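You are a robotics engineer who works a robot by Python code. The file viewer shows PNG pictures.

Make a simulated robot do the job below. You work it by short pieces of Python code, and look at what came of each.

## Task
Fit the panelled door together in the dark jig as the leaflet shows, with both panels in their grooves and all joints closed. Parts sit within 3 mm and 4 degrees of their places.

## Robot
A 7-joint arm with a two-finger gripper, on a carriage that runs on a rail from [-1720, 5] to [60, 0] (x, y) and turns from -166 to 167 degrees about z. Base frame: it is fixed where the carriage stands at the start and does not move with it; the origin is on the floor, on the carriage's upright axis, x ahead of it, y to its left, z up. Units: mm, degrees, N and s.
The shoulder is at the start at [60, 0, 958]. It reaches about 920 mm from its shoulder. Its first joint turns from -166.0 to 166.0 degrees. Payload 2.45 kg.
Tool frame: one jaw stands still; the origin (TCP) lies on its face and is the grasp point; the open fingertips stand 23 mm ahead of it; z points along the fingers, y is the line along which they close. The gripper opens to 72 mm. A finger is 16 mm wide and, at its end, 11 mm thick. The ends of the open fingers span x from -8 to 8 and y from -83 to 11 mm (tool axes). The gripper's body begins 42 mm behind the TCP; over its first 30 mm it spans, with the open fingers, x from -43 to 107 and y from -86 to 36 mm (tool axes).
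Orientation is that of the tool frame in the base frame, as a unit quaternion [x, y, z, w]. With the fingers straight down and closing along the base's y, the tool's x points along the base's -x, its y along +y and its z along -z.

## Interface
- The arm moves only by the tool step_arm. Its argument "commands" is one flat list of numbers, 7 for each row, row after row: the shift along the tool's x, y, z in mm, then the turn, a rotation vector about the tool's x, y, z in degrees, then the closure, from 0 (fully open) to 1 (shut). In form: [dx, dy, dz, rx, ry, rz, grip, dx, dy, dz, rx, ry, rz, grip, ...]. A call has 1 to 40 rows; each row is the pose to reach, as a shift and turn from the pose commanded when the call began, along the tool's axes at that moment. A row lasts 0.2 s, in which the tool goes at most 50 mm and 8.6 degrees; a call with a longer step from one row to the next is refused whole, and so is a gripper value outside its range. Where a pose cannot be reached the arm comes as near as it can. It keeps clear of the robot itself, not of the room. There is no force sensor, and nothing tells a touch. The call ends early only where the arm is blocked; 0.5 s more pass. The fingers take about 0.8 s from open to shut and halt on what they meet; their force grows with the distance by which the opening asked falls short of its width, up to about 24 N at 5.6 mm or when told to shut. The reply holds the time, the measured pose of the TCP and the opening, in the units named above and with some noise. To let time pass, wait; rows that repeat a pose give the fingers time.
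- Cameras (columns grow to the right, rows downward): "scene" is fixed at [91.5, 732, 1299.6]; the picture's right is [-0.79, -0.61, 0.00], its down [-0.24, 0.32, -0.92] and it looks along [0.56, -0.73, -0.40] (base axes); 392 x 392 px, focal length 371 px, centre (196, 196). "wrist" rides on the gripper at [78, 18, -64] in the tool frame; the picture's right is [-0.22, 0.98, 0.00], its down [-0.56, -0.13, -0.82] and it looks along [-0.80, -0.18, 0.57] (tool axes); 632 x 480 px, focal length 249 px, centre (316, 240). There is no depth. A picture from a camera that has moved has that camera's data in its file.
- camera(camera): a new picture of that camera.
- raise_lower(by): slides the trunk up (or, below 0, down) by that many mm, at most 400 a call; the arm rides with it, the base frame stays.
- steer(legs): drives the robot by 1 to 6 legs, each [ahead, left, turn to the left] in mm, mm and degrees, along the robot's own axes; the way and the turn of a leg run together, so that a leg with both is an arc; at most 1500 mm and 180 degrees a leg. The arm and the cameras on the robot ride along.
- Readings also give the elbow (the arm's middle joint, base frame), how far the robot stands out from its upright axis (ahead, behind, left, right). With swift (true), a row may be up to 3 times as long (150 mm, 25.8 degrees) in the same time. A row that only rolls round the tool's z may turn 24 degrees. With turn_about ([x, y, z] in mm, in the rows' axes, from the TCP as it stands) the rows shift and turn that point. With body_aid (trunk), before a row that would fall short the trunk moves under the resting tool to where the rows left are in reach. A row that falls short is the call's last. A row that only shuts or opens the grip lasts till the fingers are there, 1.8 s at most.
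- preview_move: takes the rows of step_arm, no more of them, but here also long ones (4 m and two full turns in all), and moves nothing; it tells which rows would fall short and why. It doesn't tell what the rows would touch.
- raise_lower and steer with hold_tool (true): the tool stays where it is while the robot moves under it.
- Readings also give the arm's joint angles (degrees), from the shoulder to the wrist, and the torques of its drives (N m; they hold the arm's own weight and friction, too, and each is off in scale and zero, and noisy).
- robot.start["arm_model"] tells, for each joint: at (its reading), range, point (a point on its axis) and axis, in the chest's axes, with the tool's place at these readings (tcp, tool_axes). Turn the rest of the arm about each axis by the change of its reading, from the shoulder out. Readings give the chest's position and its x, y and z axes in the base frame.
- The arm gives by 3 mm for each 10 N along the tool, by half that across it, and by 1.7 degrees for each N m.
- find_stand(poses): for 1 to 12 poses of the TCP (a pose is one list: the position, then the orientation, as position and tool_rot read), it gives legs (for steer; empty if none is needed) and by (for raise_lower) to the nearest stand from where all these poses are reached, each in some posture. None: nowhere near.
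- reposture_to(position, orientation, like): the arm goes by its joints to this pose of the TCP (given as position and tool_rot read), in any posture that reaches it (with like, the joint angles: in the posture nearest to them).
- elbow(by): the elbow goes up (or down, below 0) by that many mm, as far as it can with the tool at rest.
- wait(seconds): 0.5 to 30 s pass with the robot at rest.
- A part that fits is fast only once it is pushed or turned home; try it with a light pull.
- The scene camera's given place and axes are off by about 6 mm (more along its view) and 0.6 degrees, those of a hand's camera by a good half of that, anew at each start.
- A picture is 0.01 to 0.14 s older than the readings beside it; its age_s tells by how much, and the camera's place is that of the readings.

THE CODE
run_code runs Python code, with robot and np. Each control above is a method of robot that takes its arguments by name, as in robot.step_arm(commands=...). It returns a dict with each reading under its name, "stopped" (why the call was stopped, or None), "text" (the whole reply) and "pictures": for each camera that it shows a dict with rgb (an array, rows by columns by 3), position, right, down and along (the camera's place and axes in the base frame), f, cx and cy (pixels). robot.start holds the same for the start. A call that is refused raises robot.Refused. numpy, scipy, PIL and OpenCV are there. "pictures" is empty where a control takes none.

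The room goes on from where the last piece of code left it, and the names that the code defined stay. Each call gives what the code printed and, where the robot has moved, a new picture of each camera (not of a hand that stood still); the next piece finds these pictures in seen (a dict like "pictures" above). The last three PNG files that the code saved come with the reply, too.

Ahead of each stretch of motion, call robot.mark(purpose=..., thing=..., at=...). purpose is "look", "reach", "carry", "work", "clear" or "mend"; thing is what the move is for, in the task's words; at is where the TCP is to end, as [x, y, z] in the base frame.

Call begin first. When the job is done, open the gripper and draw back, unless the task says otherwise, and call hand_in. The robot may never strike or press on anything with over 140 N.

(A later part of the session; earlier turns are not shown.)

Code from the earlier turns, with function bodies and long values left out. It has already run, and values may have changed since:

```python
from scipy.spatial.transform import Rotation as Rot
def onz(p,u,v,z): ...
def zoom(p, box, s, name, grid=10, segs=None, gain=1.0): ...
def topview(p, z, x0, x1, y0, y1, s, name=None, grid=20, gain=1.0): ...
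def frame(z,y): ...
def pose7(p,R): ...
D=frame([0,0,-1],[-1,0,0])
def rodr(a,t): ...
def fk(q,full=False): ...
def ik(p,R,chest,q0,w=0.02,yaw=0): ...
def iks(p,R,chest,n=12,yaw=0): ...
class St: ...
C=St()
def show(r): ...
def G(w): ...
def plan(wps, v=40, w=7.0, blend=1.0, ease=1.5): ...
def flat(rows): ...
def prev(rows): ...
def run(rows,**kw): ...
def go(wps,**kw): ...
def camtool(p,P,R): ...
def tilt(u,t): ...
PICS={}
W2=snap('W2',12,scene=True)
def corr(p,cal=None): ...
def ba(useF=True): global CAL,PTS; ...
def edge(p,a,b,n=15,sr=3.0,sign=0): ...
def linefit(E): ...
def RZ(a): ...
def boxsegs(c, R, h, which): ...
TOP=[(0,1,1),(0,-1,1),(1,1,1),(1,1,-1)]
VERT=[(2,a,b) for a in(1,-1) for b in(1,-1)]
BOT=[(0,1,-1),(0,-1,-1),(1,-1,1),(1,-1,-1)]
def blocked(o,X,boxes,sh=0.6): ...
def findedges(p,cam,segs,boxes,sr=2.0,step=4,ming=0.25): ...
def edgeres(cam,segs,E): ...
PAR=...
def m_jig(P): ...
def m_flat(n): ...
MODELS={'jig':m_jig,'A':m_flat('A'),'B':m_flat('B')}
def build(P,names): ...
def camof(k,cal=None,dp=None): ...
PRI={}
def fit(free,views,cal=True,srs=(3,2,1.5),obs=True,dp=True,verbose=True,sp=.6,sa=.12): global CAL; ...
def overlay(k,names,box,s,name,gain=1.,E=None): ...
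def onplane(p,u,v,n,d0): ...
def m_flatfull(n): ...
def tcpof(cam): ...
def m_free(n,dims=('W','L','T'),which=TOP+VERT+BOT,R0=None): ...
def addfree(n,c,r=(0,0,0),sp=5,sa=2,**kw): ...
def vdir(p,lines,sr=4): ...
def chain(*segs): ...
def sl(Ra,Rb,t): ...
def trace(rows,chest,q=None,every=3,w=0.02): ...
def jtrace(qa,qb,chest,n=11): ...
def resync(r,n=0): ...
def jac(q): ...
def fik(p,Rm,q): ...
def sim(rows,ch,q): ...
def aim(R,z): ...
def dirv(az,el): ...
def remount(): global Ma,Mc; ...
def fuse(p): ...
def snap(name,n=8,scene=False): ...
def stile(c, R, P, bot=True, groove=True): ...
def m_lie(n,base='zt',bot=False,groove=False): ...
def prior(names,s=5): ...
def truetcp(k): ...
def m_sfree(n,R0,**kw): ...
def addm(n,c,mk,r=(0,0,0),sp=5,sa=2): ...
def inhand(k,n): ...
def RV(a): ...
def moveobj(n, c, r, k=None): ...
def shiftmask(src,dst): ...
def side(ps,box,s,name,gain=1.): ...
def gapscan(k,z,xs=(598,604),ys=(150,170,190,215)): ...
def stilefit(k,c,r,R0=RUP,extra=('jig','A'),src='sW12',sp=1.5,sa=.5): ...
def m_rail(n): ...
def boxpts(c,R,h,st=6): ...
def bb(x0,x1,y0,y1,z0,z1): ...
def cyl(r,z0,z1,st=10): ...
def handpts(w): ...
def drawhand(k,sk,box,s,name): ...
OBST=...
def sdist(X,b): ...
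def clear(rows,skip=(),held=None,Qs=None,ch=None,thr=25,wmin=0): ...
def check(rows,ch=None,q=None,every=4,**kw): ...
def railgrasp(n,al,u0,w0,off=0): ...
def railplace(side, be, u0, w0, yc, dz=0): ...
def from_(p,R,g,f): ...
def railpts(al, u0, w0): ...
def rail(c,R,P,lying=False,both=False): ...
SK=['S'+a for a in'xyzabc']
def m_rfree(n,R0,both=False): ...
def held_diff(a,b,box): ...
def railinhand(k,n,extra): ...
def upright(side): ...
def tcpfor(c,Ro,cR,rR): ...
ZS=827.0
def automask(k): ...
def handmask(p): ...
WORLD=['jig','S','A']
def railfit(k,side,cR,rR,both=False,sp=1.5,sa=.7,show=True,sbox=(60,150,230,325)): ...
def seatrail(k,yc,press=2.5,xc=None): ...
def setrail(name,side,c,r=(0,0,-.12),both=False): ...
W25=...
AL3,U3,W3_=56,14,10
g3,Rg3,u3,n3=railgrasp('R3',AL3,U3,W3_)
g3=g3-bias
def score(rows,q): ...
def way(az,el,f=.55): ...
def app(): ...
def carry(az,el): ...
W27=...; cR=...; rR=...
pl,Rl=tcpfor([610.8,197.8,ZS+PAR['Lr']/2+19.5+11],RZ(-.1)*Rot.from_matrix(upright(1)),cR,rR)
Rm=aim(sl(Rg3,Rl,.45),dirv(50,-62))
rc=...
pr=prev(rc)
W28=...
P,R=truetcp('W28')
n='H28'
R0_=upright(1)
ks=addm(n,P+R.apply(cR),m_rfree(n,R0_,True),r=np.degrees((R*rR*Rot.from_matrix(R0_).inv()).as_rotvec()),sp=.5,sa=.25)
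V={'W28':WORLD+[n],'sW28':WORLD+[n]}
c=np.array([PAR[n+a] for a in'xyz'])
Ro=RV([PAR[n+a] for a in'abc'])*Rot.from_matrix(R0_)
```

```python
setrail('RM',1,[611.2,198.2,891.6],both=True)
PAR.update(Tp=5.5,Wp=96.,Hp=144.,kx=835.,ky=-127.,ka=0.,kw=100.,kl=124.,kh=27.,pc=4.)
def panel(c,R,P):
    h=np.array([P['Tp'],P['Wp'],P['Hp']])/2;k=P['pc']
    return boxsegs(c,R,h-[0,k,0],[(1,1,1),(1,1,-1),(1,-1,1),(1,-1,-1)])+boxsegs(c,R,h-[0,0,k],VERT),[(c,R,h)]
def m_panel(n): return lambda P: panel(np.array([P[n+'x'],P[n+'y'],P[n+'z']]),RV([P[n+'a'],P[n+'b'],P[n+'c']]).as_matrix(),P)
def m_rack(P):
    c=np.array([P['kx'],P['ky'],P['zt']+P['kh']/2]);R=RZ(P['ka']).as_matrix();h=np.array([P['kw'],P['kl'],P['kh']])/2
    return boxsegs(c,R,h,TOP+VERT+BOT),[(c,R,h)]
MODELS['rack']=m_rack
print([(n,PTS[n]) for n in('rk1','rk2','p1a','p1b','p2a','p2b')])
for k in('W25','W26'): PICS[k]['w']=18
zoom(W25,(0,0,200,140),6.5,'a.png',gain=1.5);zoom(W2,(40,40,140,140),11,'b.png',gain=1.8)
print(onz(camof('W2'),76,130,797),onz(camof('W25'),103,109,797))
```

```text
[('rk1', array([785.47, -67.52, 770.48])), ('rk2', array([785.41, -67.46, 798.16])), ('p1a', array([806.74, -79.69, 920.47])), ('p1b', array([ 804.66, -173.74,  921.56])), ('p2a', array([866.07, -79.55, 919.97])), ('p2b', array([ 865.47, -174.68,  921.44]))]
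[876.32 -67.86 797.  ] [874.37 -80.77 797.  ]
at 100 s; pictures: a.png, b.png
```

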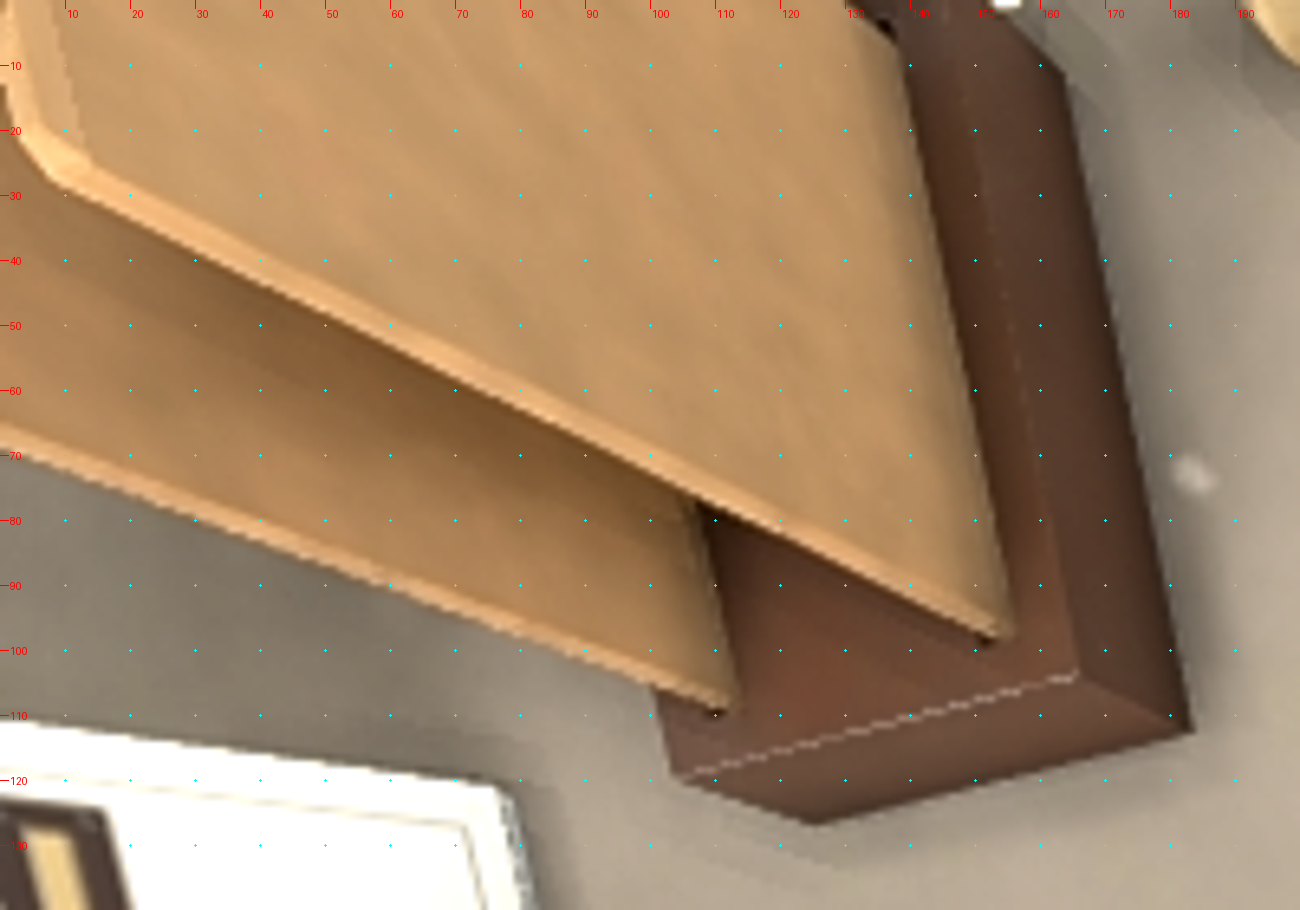

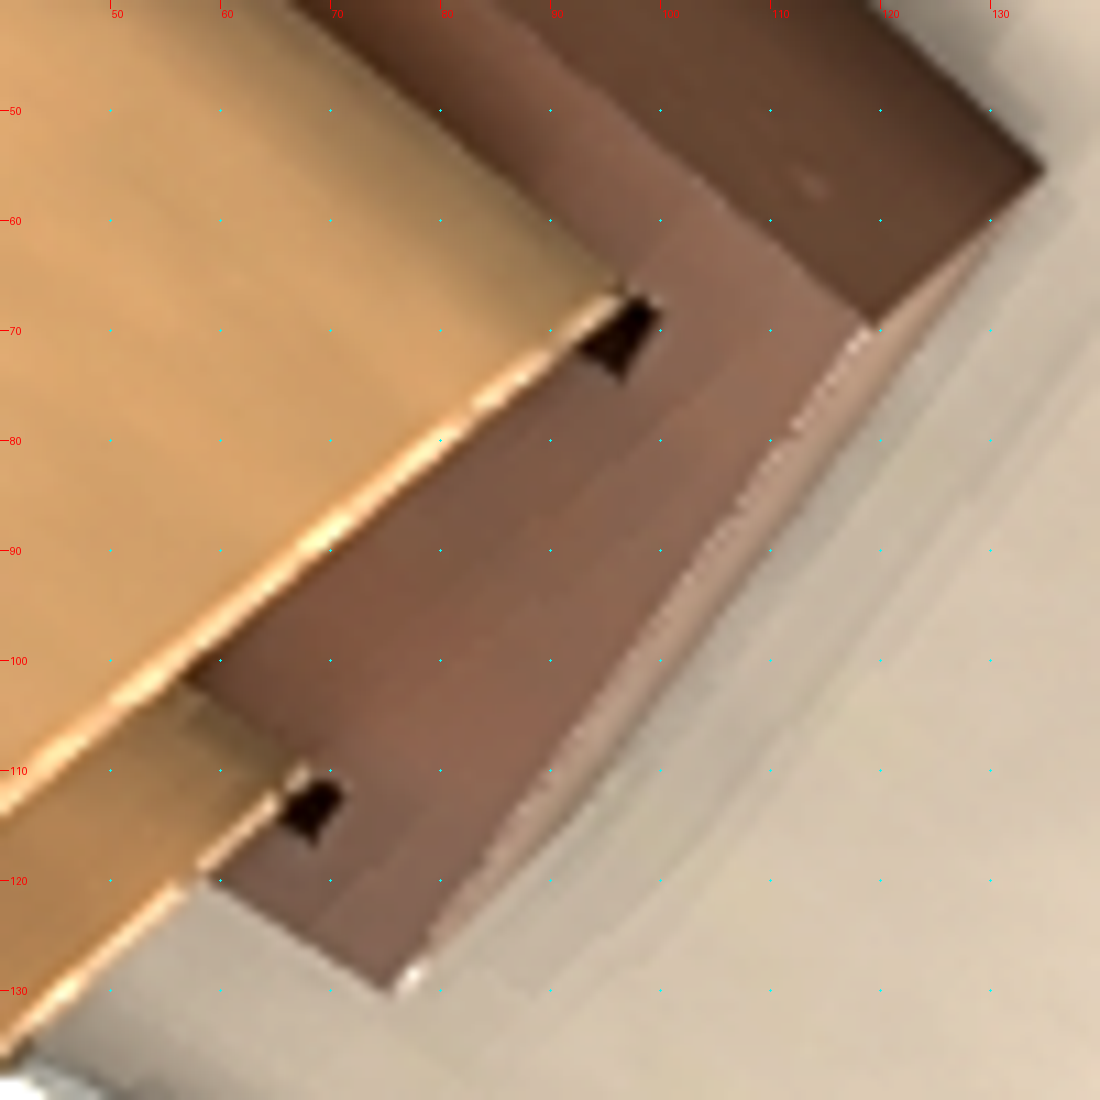

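```python
PAR.update(kx=830.5,ky=-127.5,kw=90.,kl=120.,kh=28.)
k1=addm('P1',[804.,-126.8,849],m_panel('P1'),r=[0,1.2,0],sp=3,sa=1.5);k2=addm('P2',[863.5,-127,849],m_panel('P2'),r=[0,1.2,0],sp=3,sa=1.5)
KK=['kx','ky','ka','kw','kl','kh'];prior(KK,2);prior(['Wp'],2);PRI['Tp']=(5.7,.4);PRI['Hp']=(144,.05)
PV=['rack','P1','P2']
V={k:PV for k in('S0','W0','W1','W2','W25','W26','W18','W23','W27','W24')}
V['S0']=PV+['R2','R3'];V['W18']=PV+['R2'];V['W23']=PV+['R2','R3'];V['W27']=PV+['R3g'];V['W24']=PV+['R2g'];V['W0']=V['W1']=PV
fit(k1+k2+KK+['Wp','Tp'],V,cal=False,obs=False,dp=False,srs=(3,2,1.5,1.2))
overlay('W25',PV,(0,0,200,140),6.5,'a.png',gain=1.3);overlay('W18',PV,(170,130,310,290),7,'b.png',gain=1.3);overlay('S0',PV,(145,148,205,218),14,'c.png')
zk=PAR['zt']+PAR['kh']
print([onz(camof('W2'),u,v,zk).round(1) for u,v in[(100,68.3),(96.5,74.6),(71.3,112.3),(68.6,116.6),(96.7,65.5)]])
```

```text
P1x=803.04(0.19) P1y=-127.16(0.09) P1z=849.25(0.13) P1a=0.09(0.10) P1b=2.45(0.19) P1c=-0.22(0.24) P2x=863.48(0.40) P2y=-127.43(0.11) P2z=849.38(0.32) P2a=-0.25(0.15) P2b=2.21(0.43) P2c=-0.10(0.48) kx=829.97(0.11) ky=-127.03(0.09) ka=-0.04(0.07) kw=89.40(0.19) kl=119.42(0.17) kh=29.46(0.10) Wp=96.37(0.17) Tp=5.86(0.18)
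S0 229 med|e| 0.40 None
W0 139 med|e| 0.20 [ 0.02 -0.07  0.34  0.04 -0.11  0.08]
W1 143 med|e| 0.22 [ 0.   -0.27 -0.42 -0.04  0.01  0.01]
W2 144 med|e| 0.12 [ 0.48 -0.2   0.18 -0.05 -0.02  0.01]
W25 219 med|e| 0.15 [ 0.22  1.02 -0.1   0.05  0.02 -0.02]
W26 200 med|e| 0.18 [ 0.1   0.16 -0.37  0.03 -0.02  0.04]
W18 363 med|e| 0.22 [-0.14  0.4   0.25  0.04  0.04 -0.03]
W23 236 med|e| 0.21 [-0.18 -0.37 -0.17 -0.07  0.03  0.  ]
W27 151 med|e| 0.14 [-0.29  0.61 -0.7   0.06 -0.02  0.06]
W24 155 med|e| 0.32 [0.49 0.45 0.3  0.05 0.01 0.02]
[array([796.3, -76.3, 799.3]), array([803.6, -76. , 799.3]), array([856.7, -76.3, 799.3]), array([863.4, -76.2, 799.3]), array([796.2, -78.5, 799.3])]
at 100 s; pictures: a.png, b.png, c.png
```

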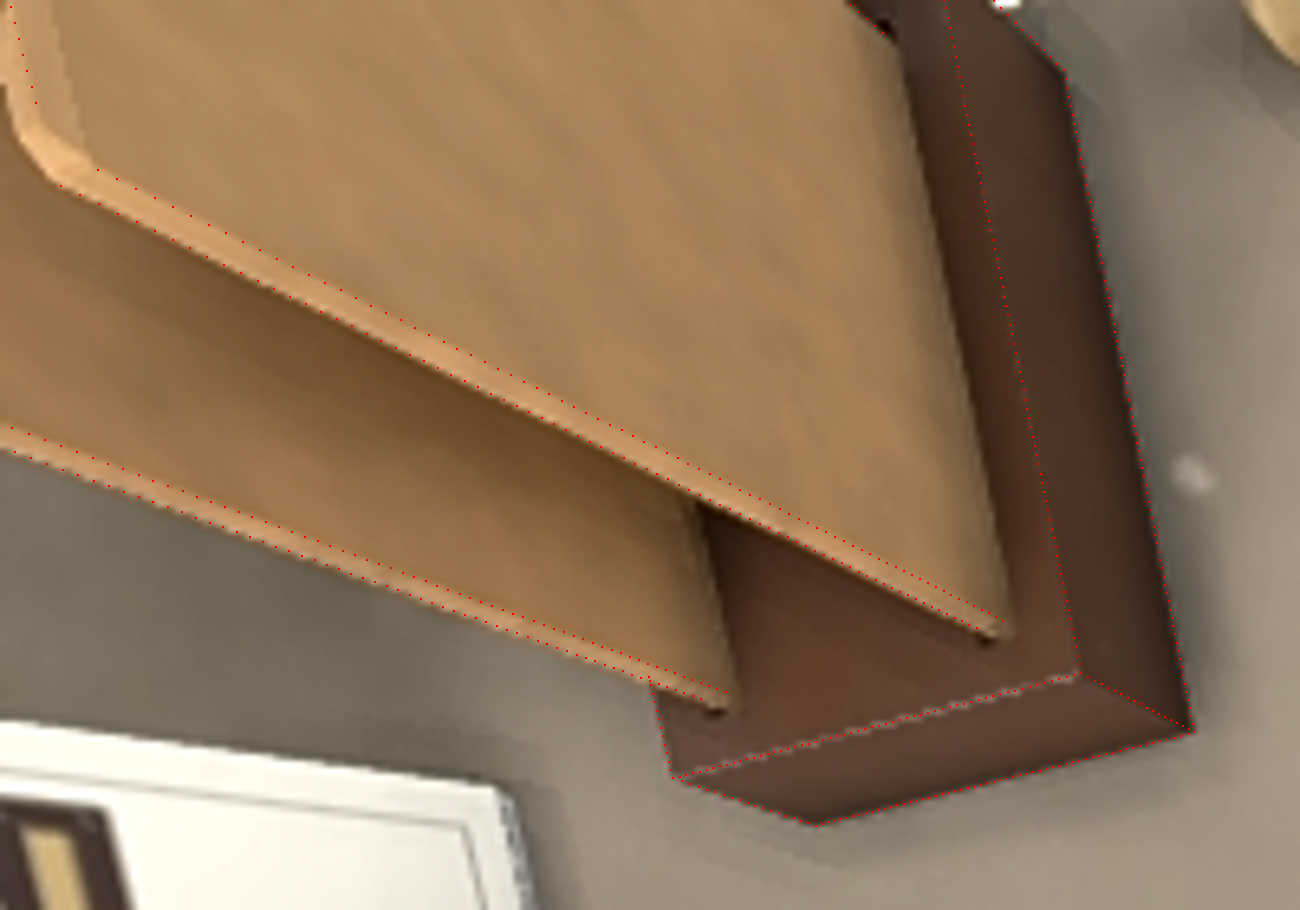

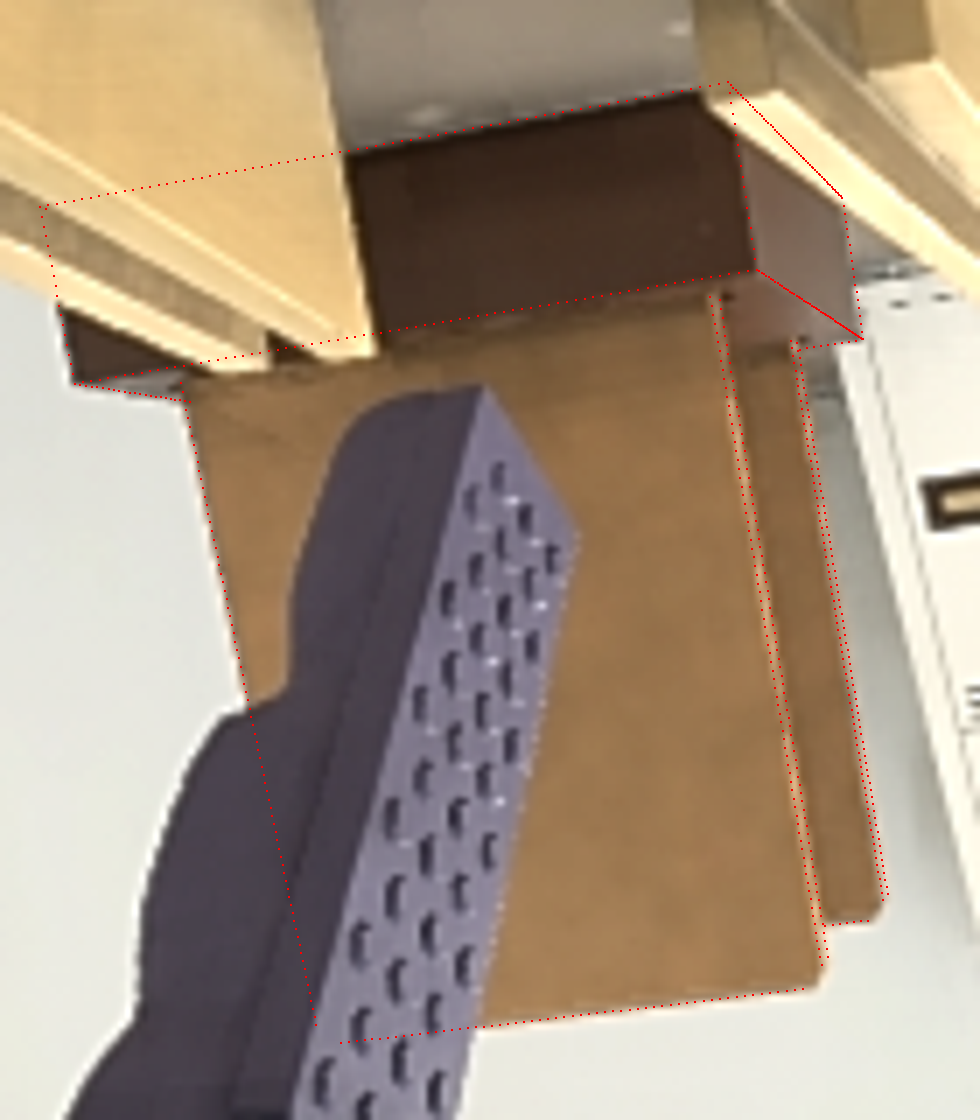

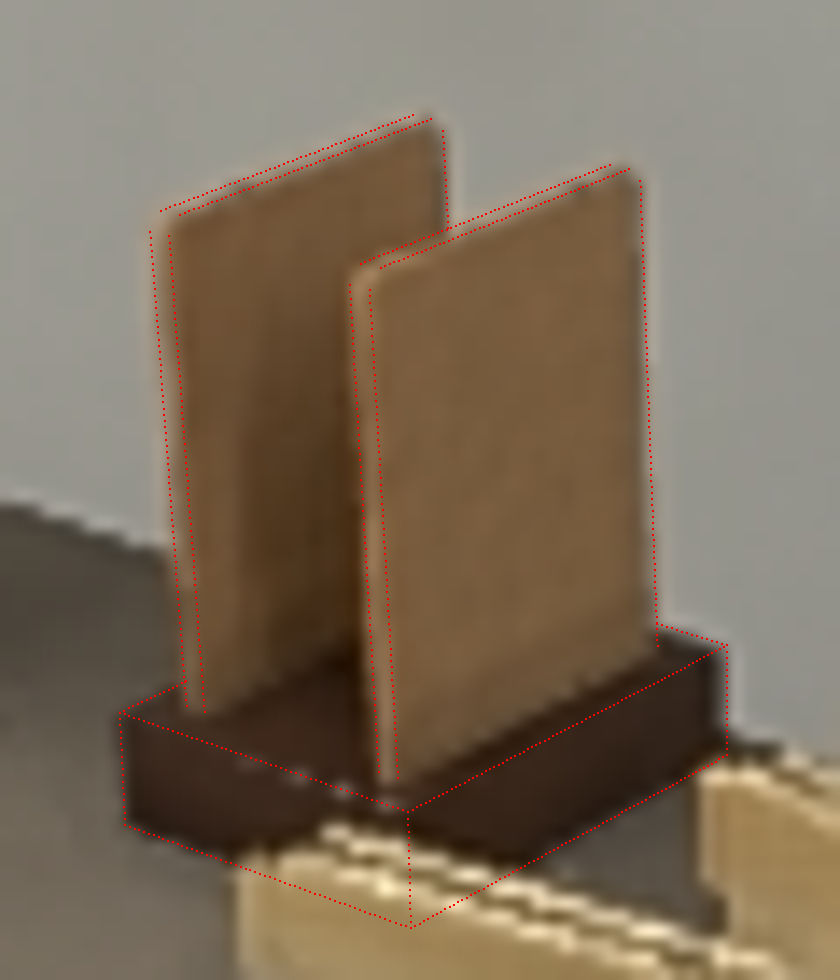

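```python
p0,Ra=C.p.copy(),C.R
robot.mark(purpose='clear',thing='centre rail',at=(p0+[-4,0,140]).tolist())
r=run([(p0+[0,0,2.5],Ra,1),(p0+[0,0,2.5],Ra,G(30)),(p0+[-2.5,0,4],Ra,G(30)),(p0+[-4,0,8],Ra,G(30))])
r=robot.raise_lower(by=130);print(r['text']);resync(r)
robot.mark(purpose='reach',thing='first panel',at=[797,-127,925])
r=robot.steer(legs=[[118,0,0]]);print(r['text']);resync(r)
W30=snap('W30',10,scene=True);C.p,C.R=W30['tcp'];W30['cmd']=(C.p.copy(),C.R);automask('W30')
```

```text
t 101.2 pos [599.2, 209.0, 947.7] err [0.98 0.02 0.62] rerr [-0.   -0.05  0.19] w 29.7 stopped None
 q [-42.2, 58.4, -37.2, 54.6, -33.3, 102.2, -104.0] tau [0.27, -41.61, -3.27, -8.67, -0.94, -0.08, 0.01] chest [-53.8, 0.1, 961.3] elbow [289.2, 226.7, 1147.0]
t: 103.3
position: [600.2, 208.9, 1076.6]
tool_rot: [-0.676, 0.676, -0.208, -0.209]
width: 29.7
joint angles: [-43.0, 58.8, -39.1, 54.7, -31.8, 102.2, -104.9]
joint torques: [-0.32, -41.56, -3.56, -8.68, -0.93, -0.07, 0.03]
elbow: [287.4, 228.8, 1275.0]
trunk travel left (down, up): [-572.0, 18.0]
robot x, y, heading: [-54.8, -1.3, 0.0]
stands out: [732.0, 1877.0, 371.0, 219.0]
chest position: [-54.9, 0.3, 1089.2]
chest axes: [[1.0, 0.0017, 0.0], [-0.0017, 1.0, 0.0], [0.0, 0.0, 1.0]]
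t: 104.8
position: [709.3, 210.1, 1077.4]
tool_rot: [-0.675, 0.676, -0.208, -0.209]
width: 29.7
joint angles: [-42.9, 58.7, -39.1, 54.7, -31.8, 102.3, -104.9]
joint torques: [-0.41, -41.08, -3.34, -8.24, -0.81, -0.2, 0.08]
elbow: [399.2, 228.8, 1274.0]
trunk travel left (down, up): [-572.0, 18.0]
robot x, y, heading: [58.9, 4.3, -0.0]
stands out: [731.0, 1988.0, 371.0, 219.0]
chest position: [56.9, 0.9, 1088.0]
chest axes: [[1.0, 0.0017, 0.0003], [-0.0017, 1.0, 0.0], [-0.0003, 0.0, 1.0]]
W30 tcp-cmd [ 0.5  -0.13  0.11] [-0.05 -0.01 -0.  ]
at 105 s; pictures: scene, wrist
```

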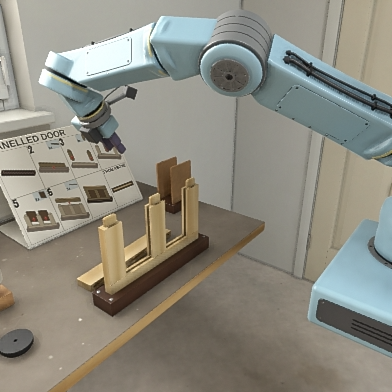

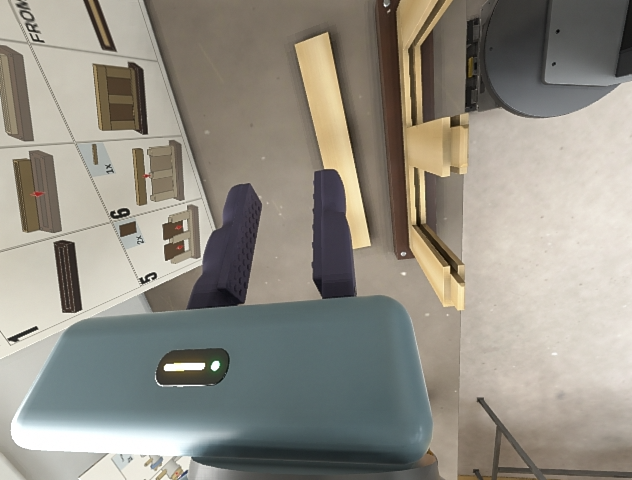

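```python
DK=[n+a for n in('RL','RM','RR') for a in'xyzabc'];prior([k for k in DK if k[-1] in'xyz'],.7)
for k in DK:
    if k[-1] in'abc': PRI[k]=(0 if k[-1]!='c' else -.12,.5)
prior(['Sx','Sy','Sz'],.5)
V={'W30':WORLD,'sW30':WORLD};print(WORLD)
fit(DK+SK,V,cal=False,obs=False,srs=(2.5,1.5,1.2),sp=.6,sa=.08)
overlay('W30',WORLD,(370,0,490,320),3.8,'a.png',gain=1.1)
for n in('RL','RM','RR'): OBST[n]=MODELS[n](PAR)[1]
for n in('P1','P2','rack'): OBST[n]=MODELS[n](PAR)[1]
gp1=np.array([797.0,-127.2,912])
ra=plan([((785,-95,1000),sl(C.R,D,.85),G(26)),(gp1+[-1,0,42],D,G(26),28),(gp1+[-.5,0,0],D,G(26),14)],w=6)
q=check(ra)
pan=boxpts([0,-2.9,144/2-9.3],np.eye(3),np.array([48.2,2.9,72]))
pl=np.array([608.2,261.9,976+10+144-9.3])
rc=from_(gp1,D,1,lambda:plan([(gp1+[0,0,32],D,1,12),(gp1+[-25,20,110],D,1,35),((700,180,1125),D,1),(pl+[20,-6,10],D,1),(pl,D,1,10),(pl-[0,0,167],D,1)],ease=2))
q=check(rc,q=q,skip=('P1',),held=pan,wmin=6);pr=prev((ra+rc)[::2])
```

```text
['jig', 'S', 'A', 'RL', 'RR', 'RM']
RLx=611.43(0.19) RLy=325.71(0.25) RLz=892.17(0.23) RLa=0.09(0.20) RLb=0.05(0.13) RLc=0.17(0.25) RMx=611.48(0.16) RMy=197.96(0.18) RMz=892.13(0.29) RMa=0.01(0.12) RMb=-0.02(0.12) RMc=0.14(0.30) RRx=611.08(0.21) RRy=71.20(0.22) RRz=891.79(0.39) RRa=0.23(0.27) RRb=-0.19(0.20) RRc=0.31(0.41) Sx=611.20(0.17) Sy=198.34(0.28) Sz=804.66(0.25) Sa=0.00(0.05) Sb=-0.02(0.41) Sc=-0.06(0.06)
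W30 765 med|e| 0.17 [ 0.38 -0.39 -0.36  0.01 -0.01  0.01]
sW30 360 med|e| 0.13 None
  rows 15 margin [121.  50. 108.  49. 132.  62.  41.] maxstep [6. 3. 2. 4. 4. 7. 5.] err 0.0
  end q [   4.   68.  -18.   52.   -2.   74. -130.]
  clear: [(('fix', 'P1'), (5.3, 14)), (('mov', 'P1'), (13.1, 11)), (('mov', 'P2'), (22.2, 14))]
  rows 25 margin [122.  50. 124.  49. 155.  79.  40.] maxstep [4. 4. 1. 4. 3. 6. 4.] err 0.0
  end q [-40.  46. -19.  94.   6.  51. -91.]
  clear: [(('held', 'rack'), (-13.4, 0)), (('held', 'S'), (-7.4, 24)), (('held', 'RL'), (-0.0, 23)), (('held', 'RM'), (0.1, 24)), (('held', 'table'), (9.9, 0)), (('held', 'jig'), (15.3, 24)), (('black', 'RL'), (20.8, 24))]
20 every row is in reach
at 105 s; pictures: scene, wrist, a.png
```

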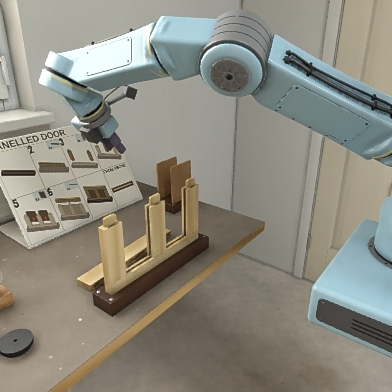

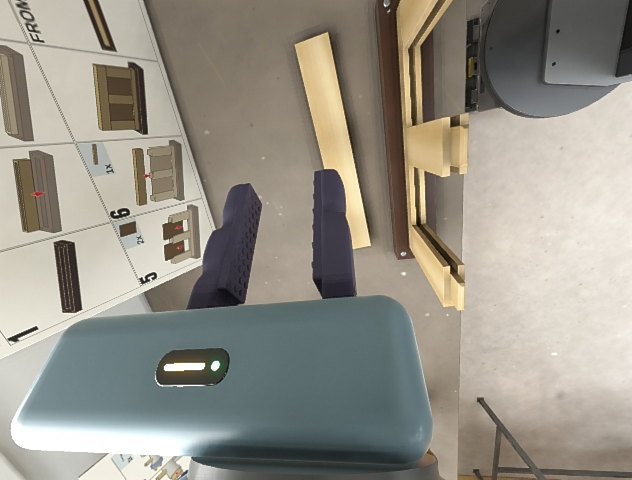

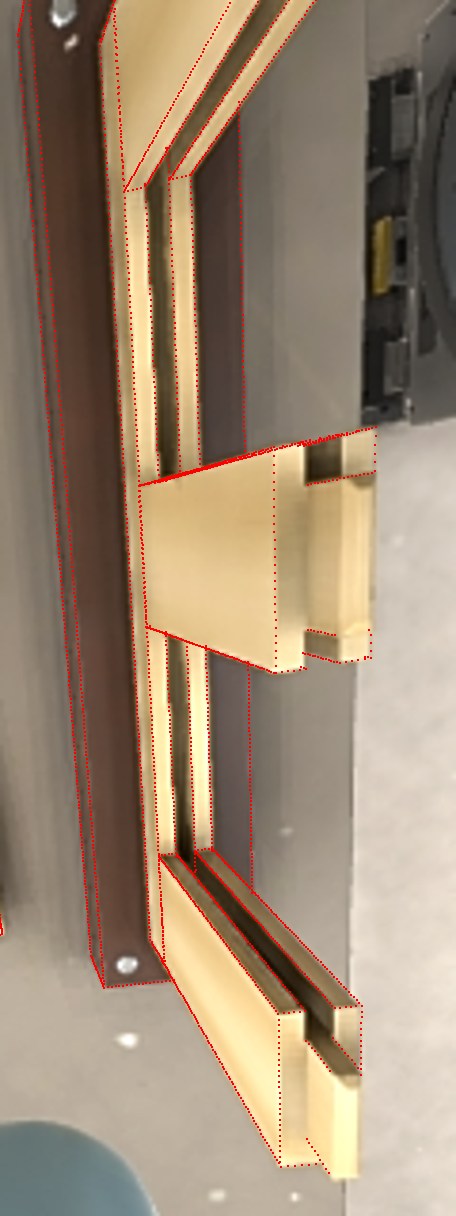

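```python
r=run(ra);W31=snap('W31',10,scene=True);automask('W31')
V={'W31':PV+['A','jig'],'sW31':PV}
for k in k1+k2: PRI[k]=(PAR[k],.7 if k[-1] in'xyz' else .5)
fit(k1+k2,V,cal=False,obs=False,srs=(3,2,1.5),sp=.6,sa=.08)
P,R=truetcp('W31');print(P,P-C.p)
overlay('W31',V['W31'],(60,0,460,320),3.3,'a.png',gain=1.2)
```

```text
t 108.8 pos [795.9, -127.4, 910.3] err [-0.6 -0.2 -1.7] rerr [-0.08 -0.08  0.16] w 26.4 stopped None
 q [3.9, 67.5, -17.7, 52.1, -2.3, 73.7, -130.0] tau [-0.49, -44.83, -1.32, -9.04, 0.1, -0.1, 0.02] chest [58.0, 0.3, 1087.4] elbow [503.1, -36.2, 1207.9]
W31 tcp-cmd [ 0.06 -0.59 -1.07] [-0.1  -0.07  0.1 ]
P1x=803.07(0.22) P1y=-126.58(0.32) P1z=849.68(0.55) P1a=-0.45(0.25) P1b=2.79(0.22) P1c=-0.28(0.20) P2x=863.41(0.46) P2y=-126.69(0.22) P2z=849.54(0.40) P2a=-0.06(0.15) P2b=2.41(0.38) P2c=-0.09(0.31)
W31 529 med|e| 0.15 [ 0.35  0.74  0.31  0.02  0.   -0.02]
sW31 89 med|e| 0.55 None
[ 796.9  -127.05  911.24] [ 0.4   0.15 -0.76]
at 109 s; pictures: scene, wrist, a.png
```

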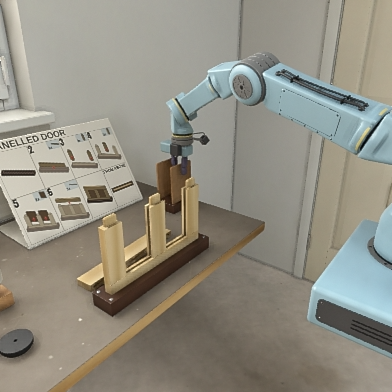

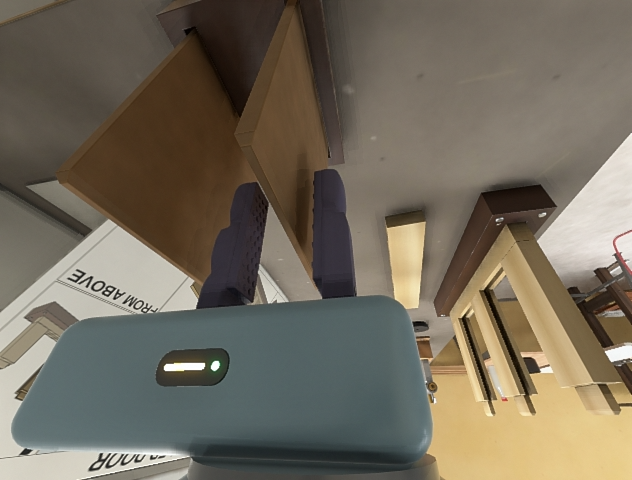

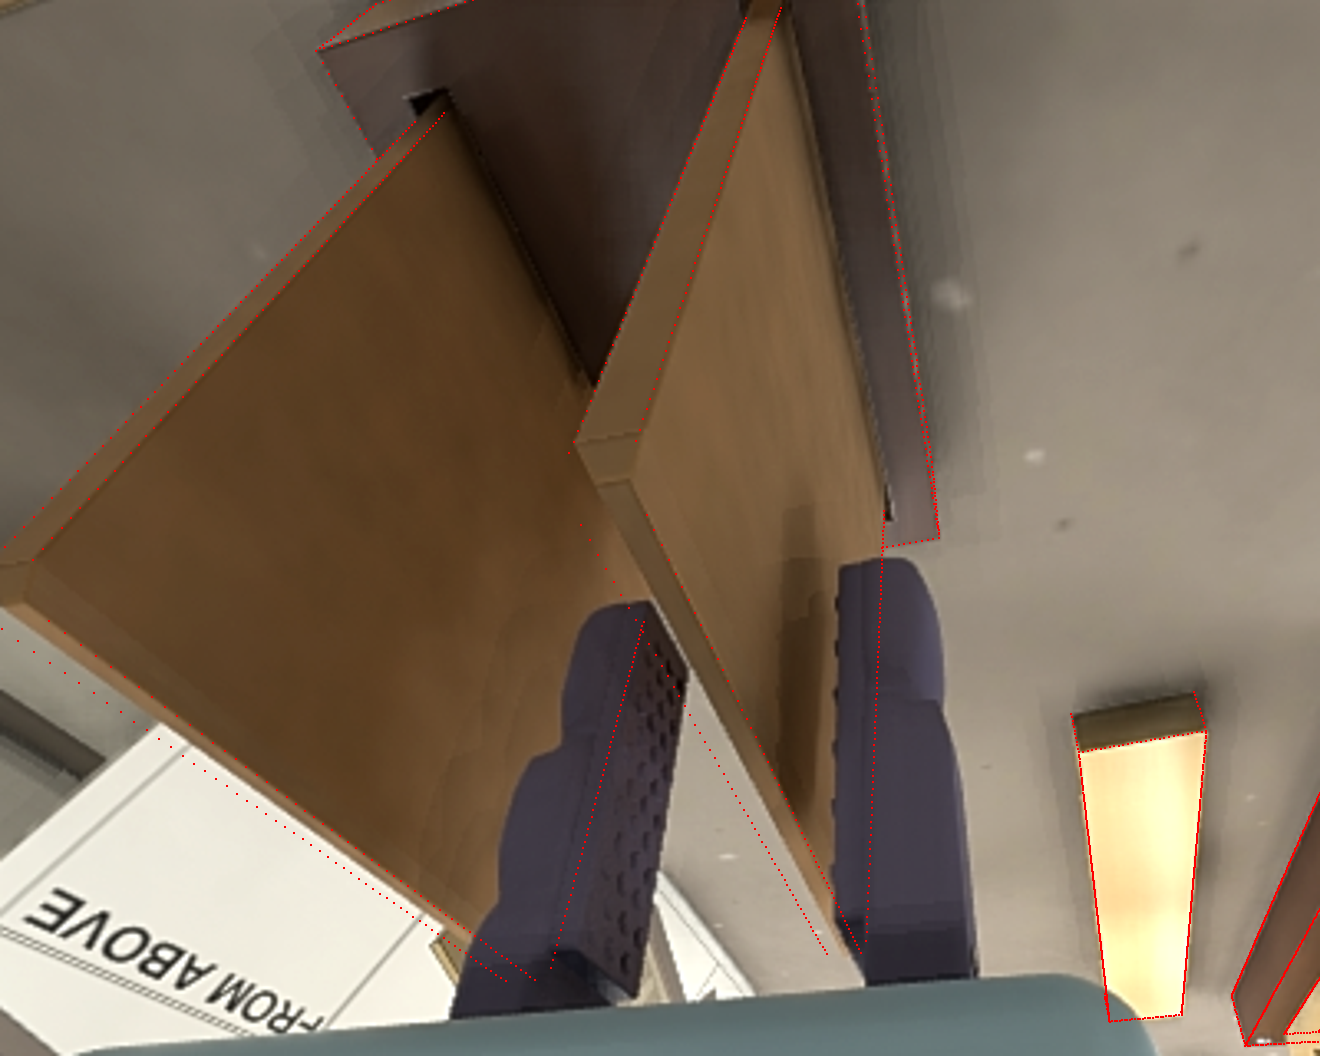

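```python
PAR.update(Tb=2.8,pc=4.5)
def panel(c,R,P):
    h=np.array([P['Tp'],P['Wp'],P['Hp']])/2;k=P['pc']
    return boxsegs(c,R,np.array([P['Tb']/2,h[1]-3,h[2]]),[(1,1,1),(1,1,-1),(1,-1,1),(1,-1,-1)])+boxsegs(c,R,h-[0,0,k],VERT),[(c,R,h-[0,0,k]),(c,R,np.array([P['Tb']/2,h[1]-3,h[2]]))]
PRI['Tb']=(2.8,.5);PRI['Tp']=(5.8,.3);prior(['Wp'],.5)
fit(k1+k2+['Tb','Tp','Wp'],{'W31':PV+['A','jig'],'W25':PV,'W26':PV,'W2':PV,'W23':PV+['R2','R3'],'W27':PV+['R3g']},cal=False,obs=False,dp=False,srs=(4,2,1.5))
overlay('W31',V['W31'],(40,0,440,320),3.3,'a.png',gain=1.2)
r=run([(C.p,C.R,1.)])
robot.mark(purpose='carry',thing='first panel',at=[608,262,954])
r=go([(C.p+[0,0,32],None,1,10)],ease=1.5)
W32=snap('W32',8,scene=True)
```

```text
P1x=802.79(0.10) P1y=-127.02(0.08) P1z=849.36(0.16) P1a=0.03(0.08) P1b=2.10(0.09) P1c=-0.38(0.12) P2x=862.89(0.21) P2y=-127.05(0.09) P2z=849.04(0.24) P2a=-0.04(0.09) P2b=2.36(0.24) P2c=-0.15(0.22) Tb=2.87(0.10) Tp=6.12(0.10) Wp=96.11(0.14)
W31 597 med|e| 0.17 [ 0.35  0.74  0.31  0.02  0.   -0.02]
W25 218 med|e| 0.22 [ 0.22  1.02 -0.1   0.05  0.02 -0.02]
W26 201 med|e| 0.14 [ 0.1   0.16 -0.37  0.03 -0.02  0.04]
W2 155 med|e| 0.16 [ 0.48 -0.2   0.18 -0.05 -0.02  0.01]
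W23 243 med|e| 0.20 [-0.18 -0.37 -0.17 -0.07  0.03  0.  ]
W27 153 med|e| 0.14 [-0.29  0.61 -0.7   0.06 -0.02  0.06]
t 109.6 pos [796.1, -127.4, 910.3] err [-0.4 -0.2 -1.7] rerr [-0.16 -0.16  0.16] w 6.1 stopped None
 q [3.9, 67.5, -17.7, 52.2, -2.2, 73.6, -129.9] tau [-0.25, -44.99, -1.42, -8.84, 0.05, -0.09, -0.01] chest [58.1, 0.3, 1087.4] elbow [503.1, -36.2, 1207.9]
t 111.1 pos [797.4, -128.4, 941.9] err [ 0.9 -1.2 -2.1] rerr [-0.08 -0.08  0.16] w 6.1 stopped None
 q [3.9, 65.0, -17.8, 52.0, -4.0, 76.9, -130.8] tau [-0.22, -45.28, -1.42, -9.35, -0.02, 0.01, -0.06] chest [58.1, 0.2, 1087.4] elbow [499.4, -36.2, 1225.5]
W32 tcp-cmd [ 0.11 -1.1  -1.83] [-0.12 -0.11  0.12]
at 111 s; pictures: scene, wrist, a.png
```

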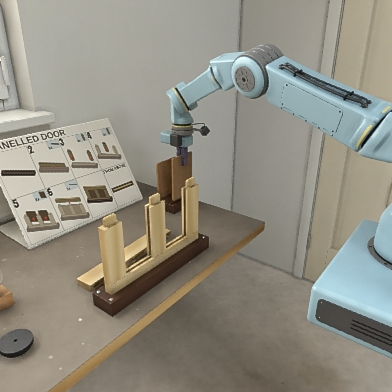

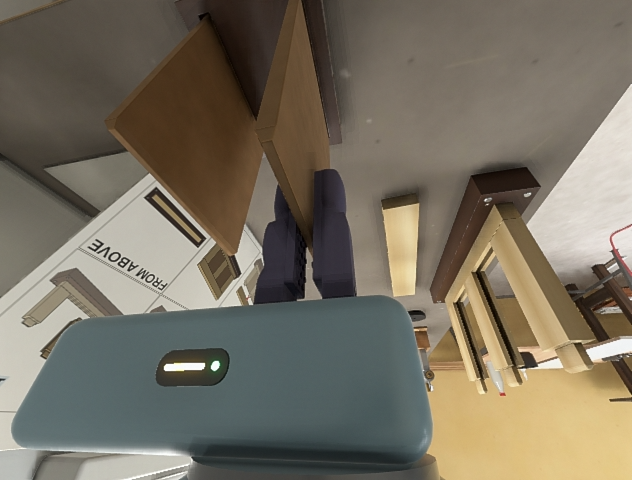

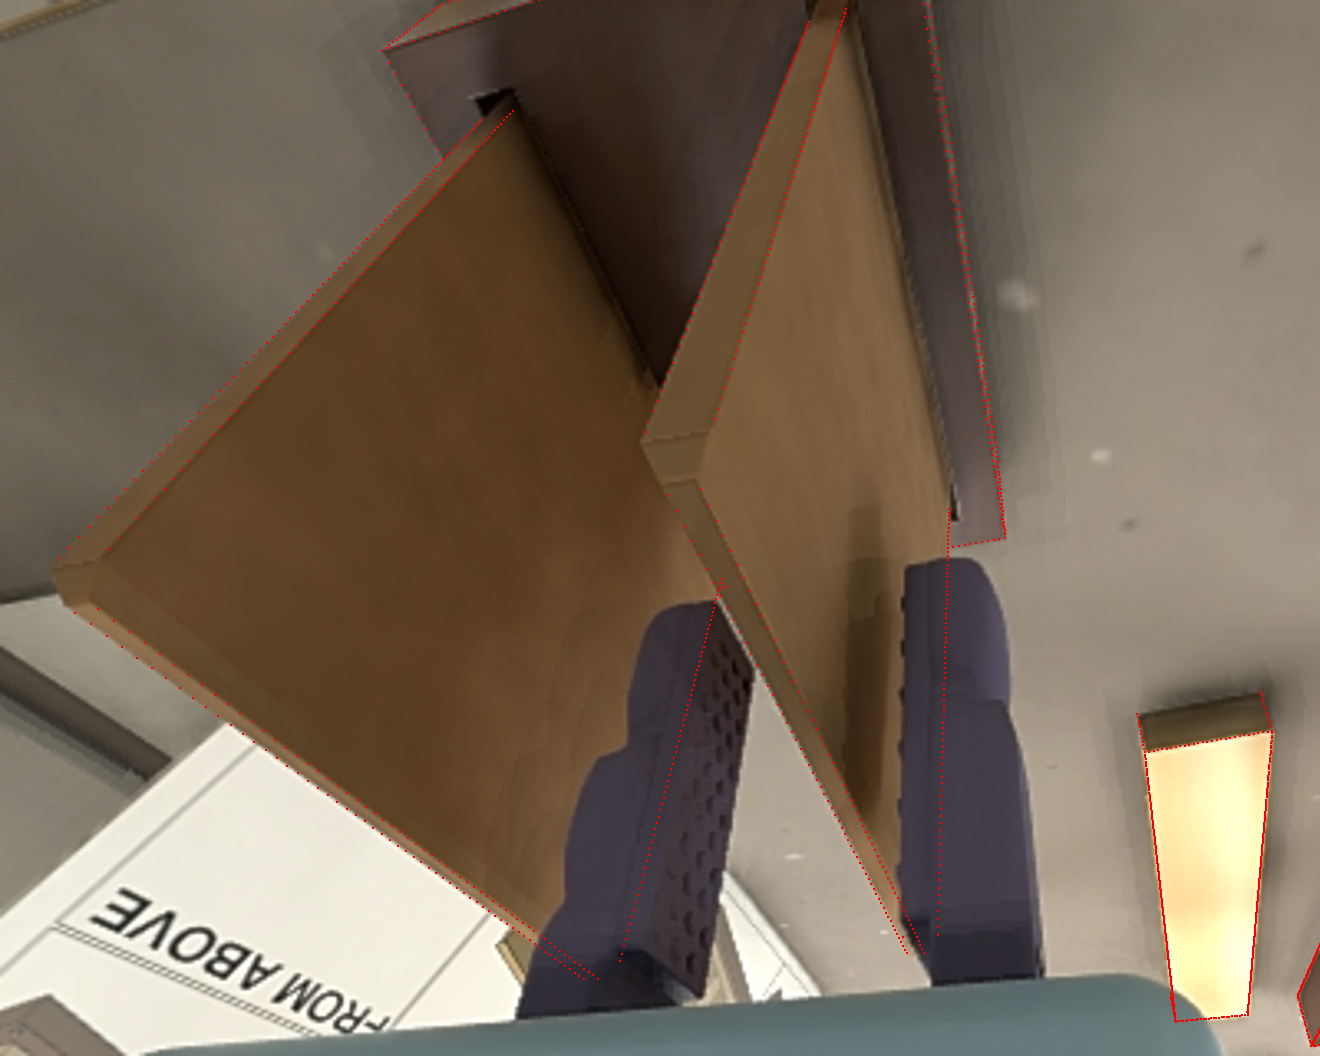

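```python
def panelfit(k,cP,rP,extra,sp=1.,sa=.5,free=(),sbox=(95,90,215,300),scene=True,srs=(3,2,1.5)):
    automask(k);P,R=PICS[k]['tcp'];n='H'+k[1:]
    ks=addm(n,P+R.apply(cP),m_panel(n),r=np.degrees((R*rP).as_rotvec()),sp=sp,sa=sa)
    V={k:list(extra)+[n]}
    if scene: V['s'+k]=list(extra)+[n]
    fit(ks+list(free),V,cal=False,obs=False,srs=srs,sp=.6,sa=.08)
    P,R=truetcp(k);c=np.array([PAR[n+a] for a in'xyz']);Ro=RV([PAR[n+a] for a in'abc'])
    c2,r2=R.inv().apply(c-P),R.inv()*Ro
    print('true-cmd',P-C.p,'in hand',c2,'change',c2-cP,np.degrees((r2*rP.inv()).as_rotvec()))
    print('bottom',c-Ro.apply([0,0,PAR['Hp']/2]),'top',c+Ro.apply([0,0,PAR['Hp']/2]))
    overlay(k,V[k],(200,0,420,310),3.8,'a.png',gain=1.3)
    if scene: overlay('s'+k,V[k],sbox,5.5,'b.png')
    return c2,r2
cP,rP=panelfit('W32',np.array([-0.1,-3.0,61.7]),D.inv(),['rack','P2','A','jig'],scene=False)
```

```text
H32x=798.77(0.20) H32y=-127.90(0.40) H32z=880.83(0.77) H32a=0.07(0.30) H32b=-0.10(0.20) H32c=-0.13(0.20)
W32 581 med|e| 0.14 [-0.16  0.89 -0.47 -0.04  0.07 -0.06]
true-cmd [-0.05 -0.21 -2.3 ] in hand [ 0.33 -2.27 60.87] change [ 0.43  0.73 -0.83] [ 0.06 -0.22  0.2 ]
bottom [ 798.89 -127.81  808.83] top [ 798.65 -127.99  952.83]
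at 111 s; pictures: a.png
```

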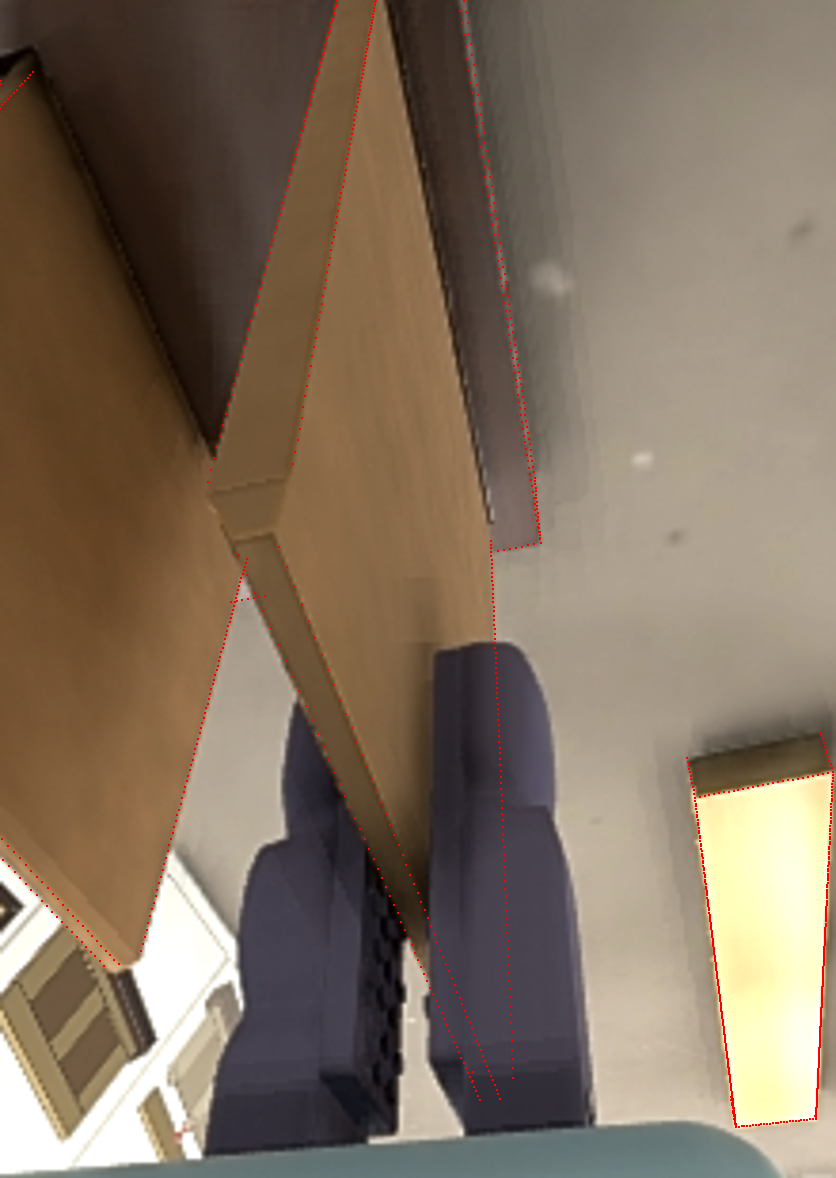

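```python
def panel(c,R,P):
    h=np.array([P['Tp'],P['Wp'],P['Hp']])/2;k=P['pc']
    return boxsegs(c,R,np.array([P['Tb']/2,h[1]-3,h[2]]),[(1,1,1),(1,1,-1)])+boxsegs(c,R,h-[0,0,k],VERT+[(1,-1,1),(1,-1,-1)]),[(c,R,h-[0,0,k]),(c,R,np.array([P['Tb']/2,h[1]-3,h[2]]))]
del OBST['P1']
pl,Rl=tcpfor([611.4,261.8,976.3+9+72],RZ(-.06),cP,rP);pl=pl+[0,0.2,1.5]
rc=plan([(C.p+[-25,20,75],D,1,32),((700,180,1125),Rl,1),(pl+[22,-8,8],Rl,1),(pl,Rl,1,10)],ease=2)
check(rc,held=pan,wmin=6,thr=40);r=run(rc)
W33=snap('W33',10,scene=True);cP2,rP2=panelfit('W33',cP,rP,WORLD)
```

```text
rows 18 margin [122.  53. 125.  50. 154.  79.  41.] maxstep [4. 4. 0. 4. 1. 2. 4.] err 0.0
  end q [-42.  34. -22.  84.  -9.  77. -94.]
  clear: [(('held', 'RL'), (8.9, 17)), (('held', 'RM'), (9.4, 17)), (('held', 'rack'), (16.5, 0))]
t 115.1 pos [609.5, 263.6, 1120.2] err [0.31 1.04 0.53] rerr [ 0.14 -0.14 -0.14] w 6.1 stopped None
 q [-41.5, 33.9, -21.4, 83.7, -8.7, 76.5, -93.5] tau [-0.28, -33.19, -1.23, -9.97, -0.01, -0.07, -0.04] chest [58.0, 0.2, 1087.6] elbow [316.6, 160.1, 1404.3]
W33 tcp-cmd [0.81 0.1  0.46] [ 0.12 -0.14 -0.09]
H33x=612.12(0.19) H33y=262.09(0.27) H33z=1057.64(0.32) H33a=-0.31(0.16) H33b=0.09(0.09) H33c=-0.10(0.14)
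W33 358 med|e| 0.18 [-0.62 -0.6  -0.57 -0.04 -0.08 -0.03]
sW33 393 med|e| 0.15 None
true-cmd [ 0.19 -0.5  -0.12] in hand [-0.19 -2.56 61.92] change [-0.52 -0.29  1.05] [-0.31  0.38 -0.09]
bottom [612.   261.7  985.64] top [ 612.23  262.48 1129.64]
at 115 s; pictures: scene, wrist, a.png, b.png
```

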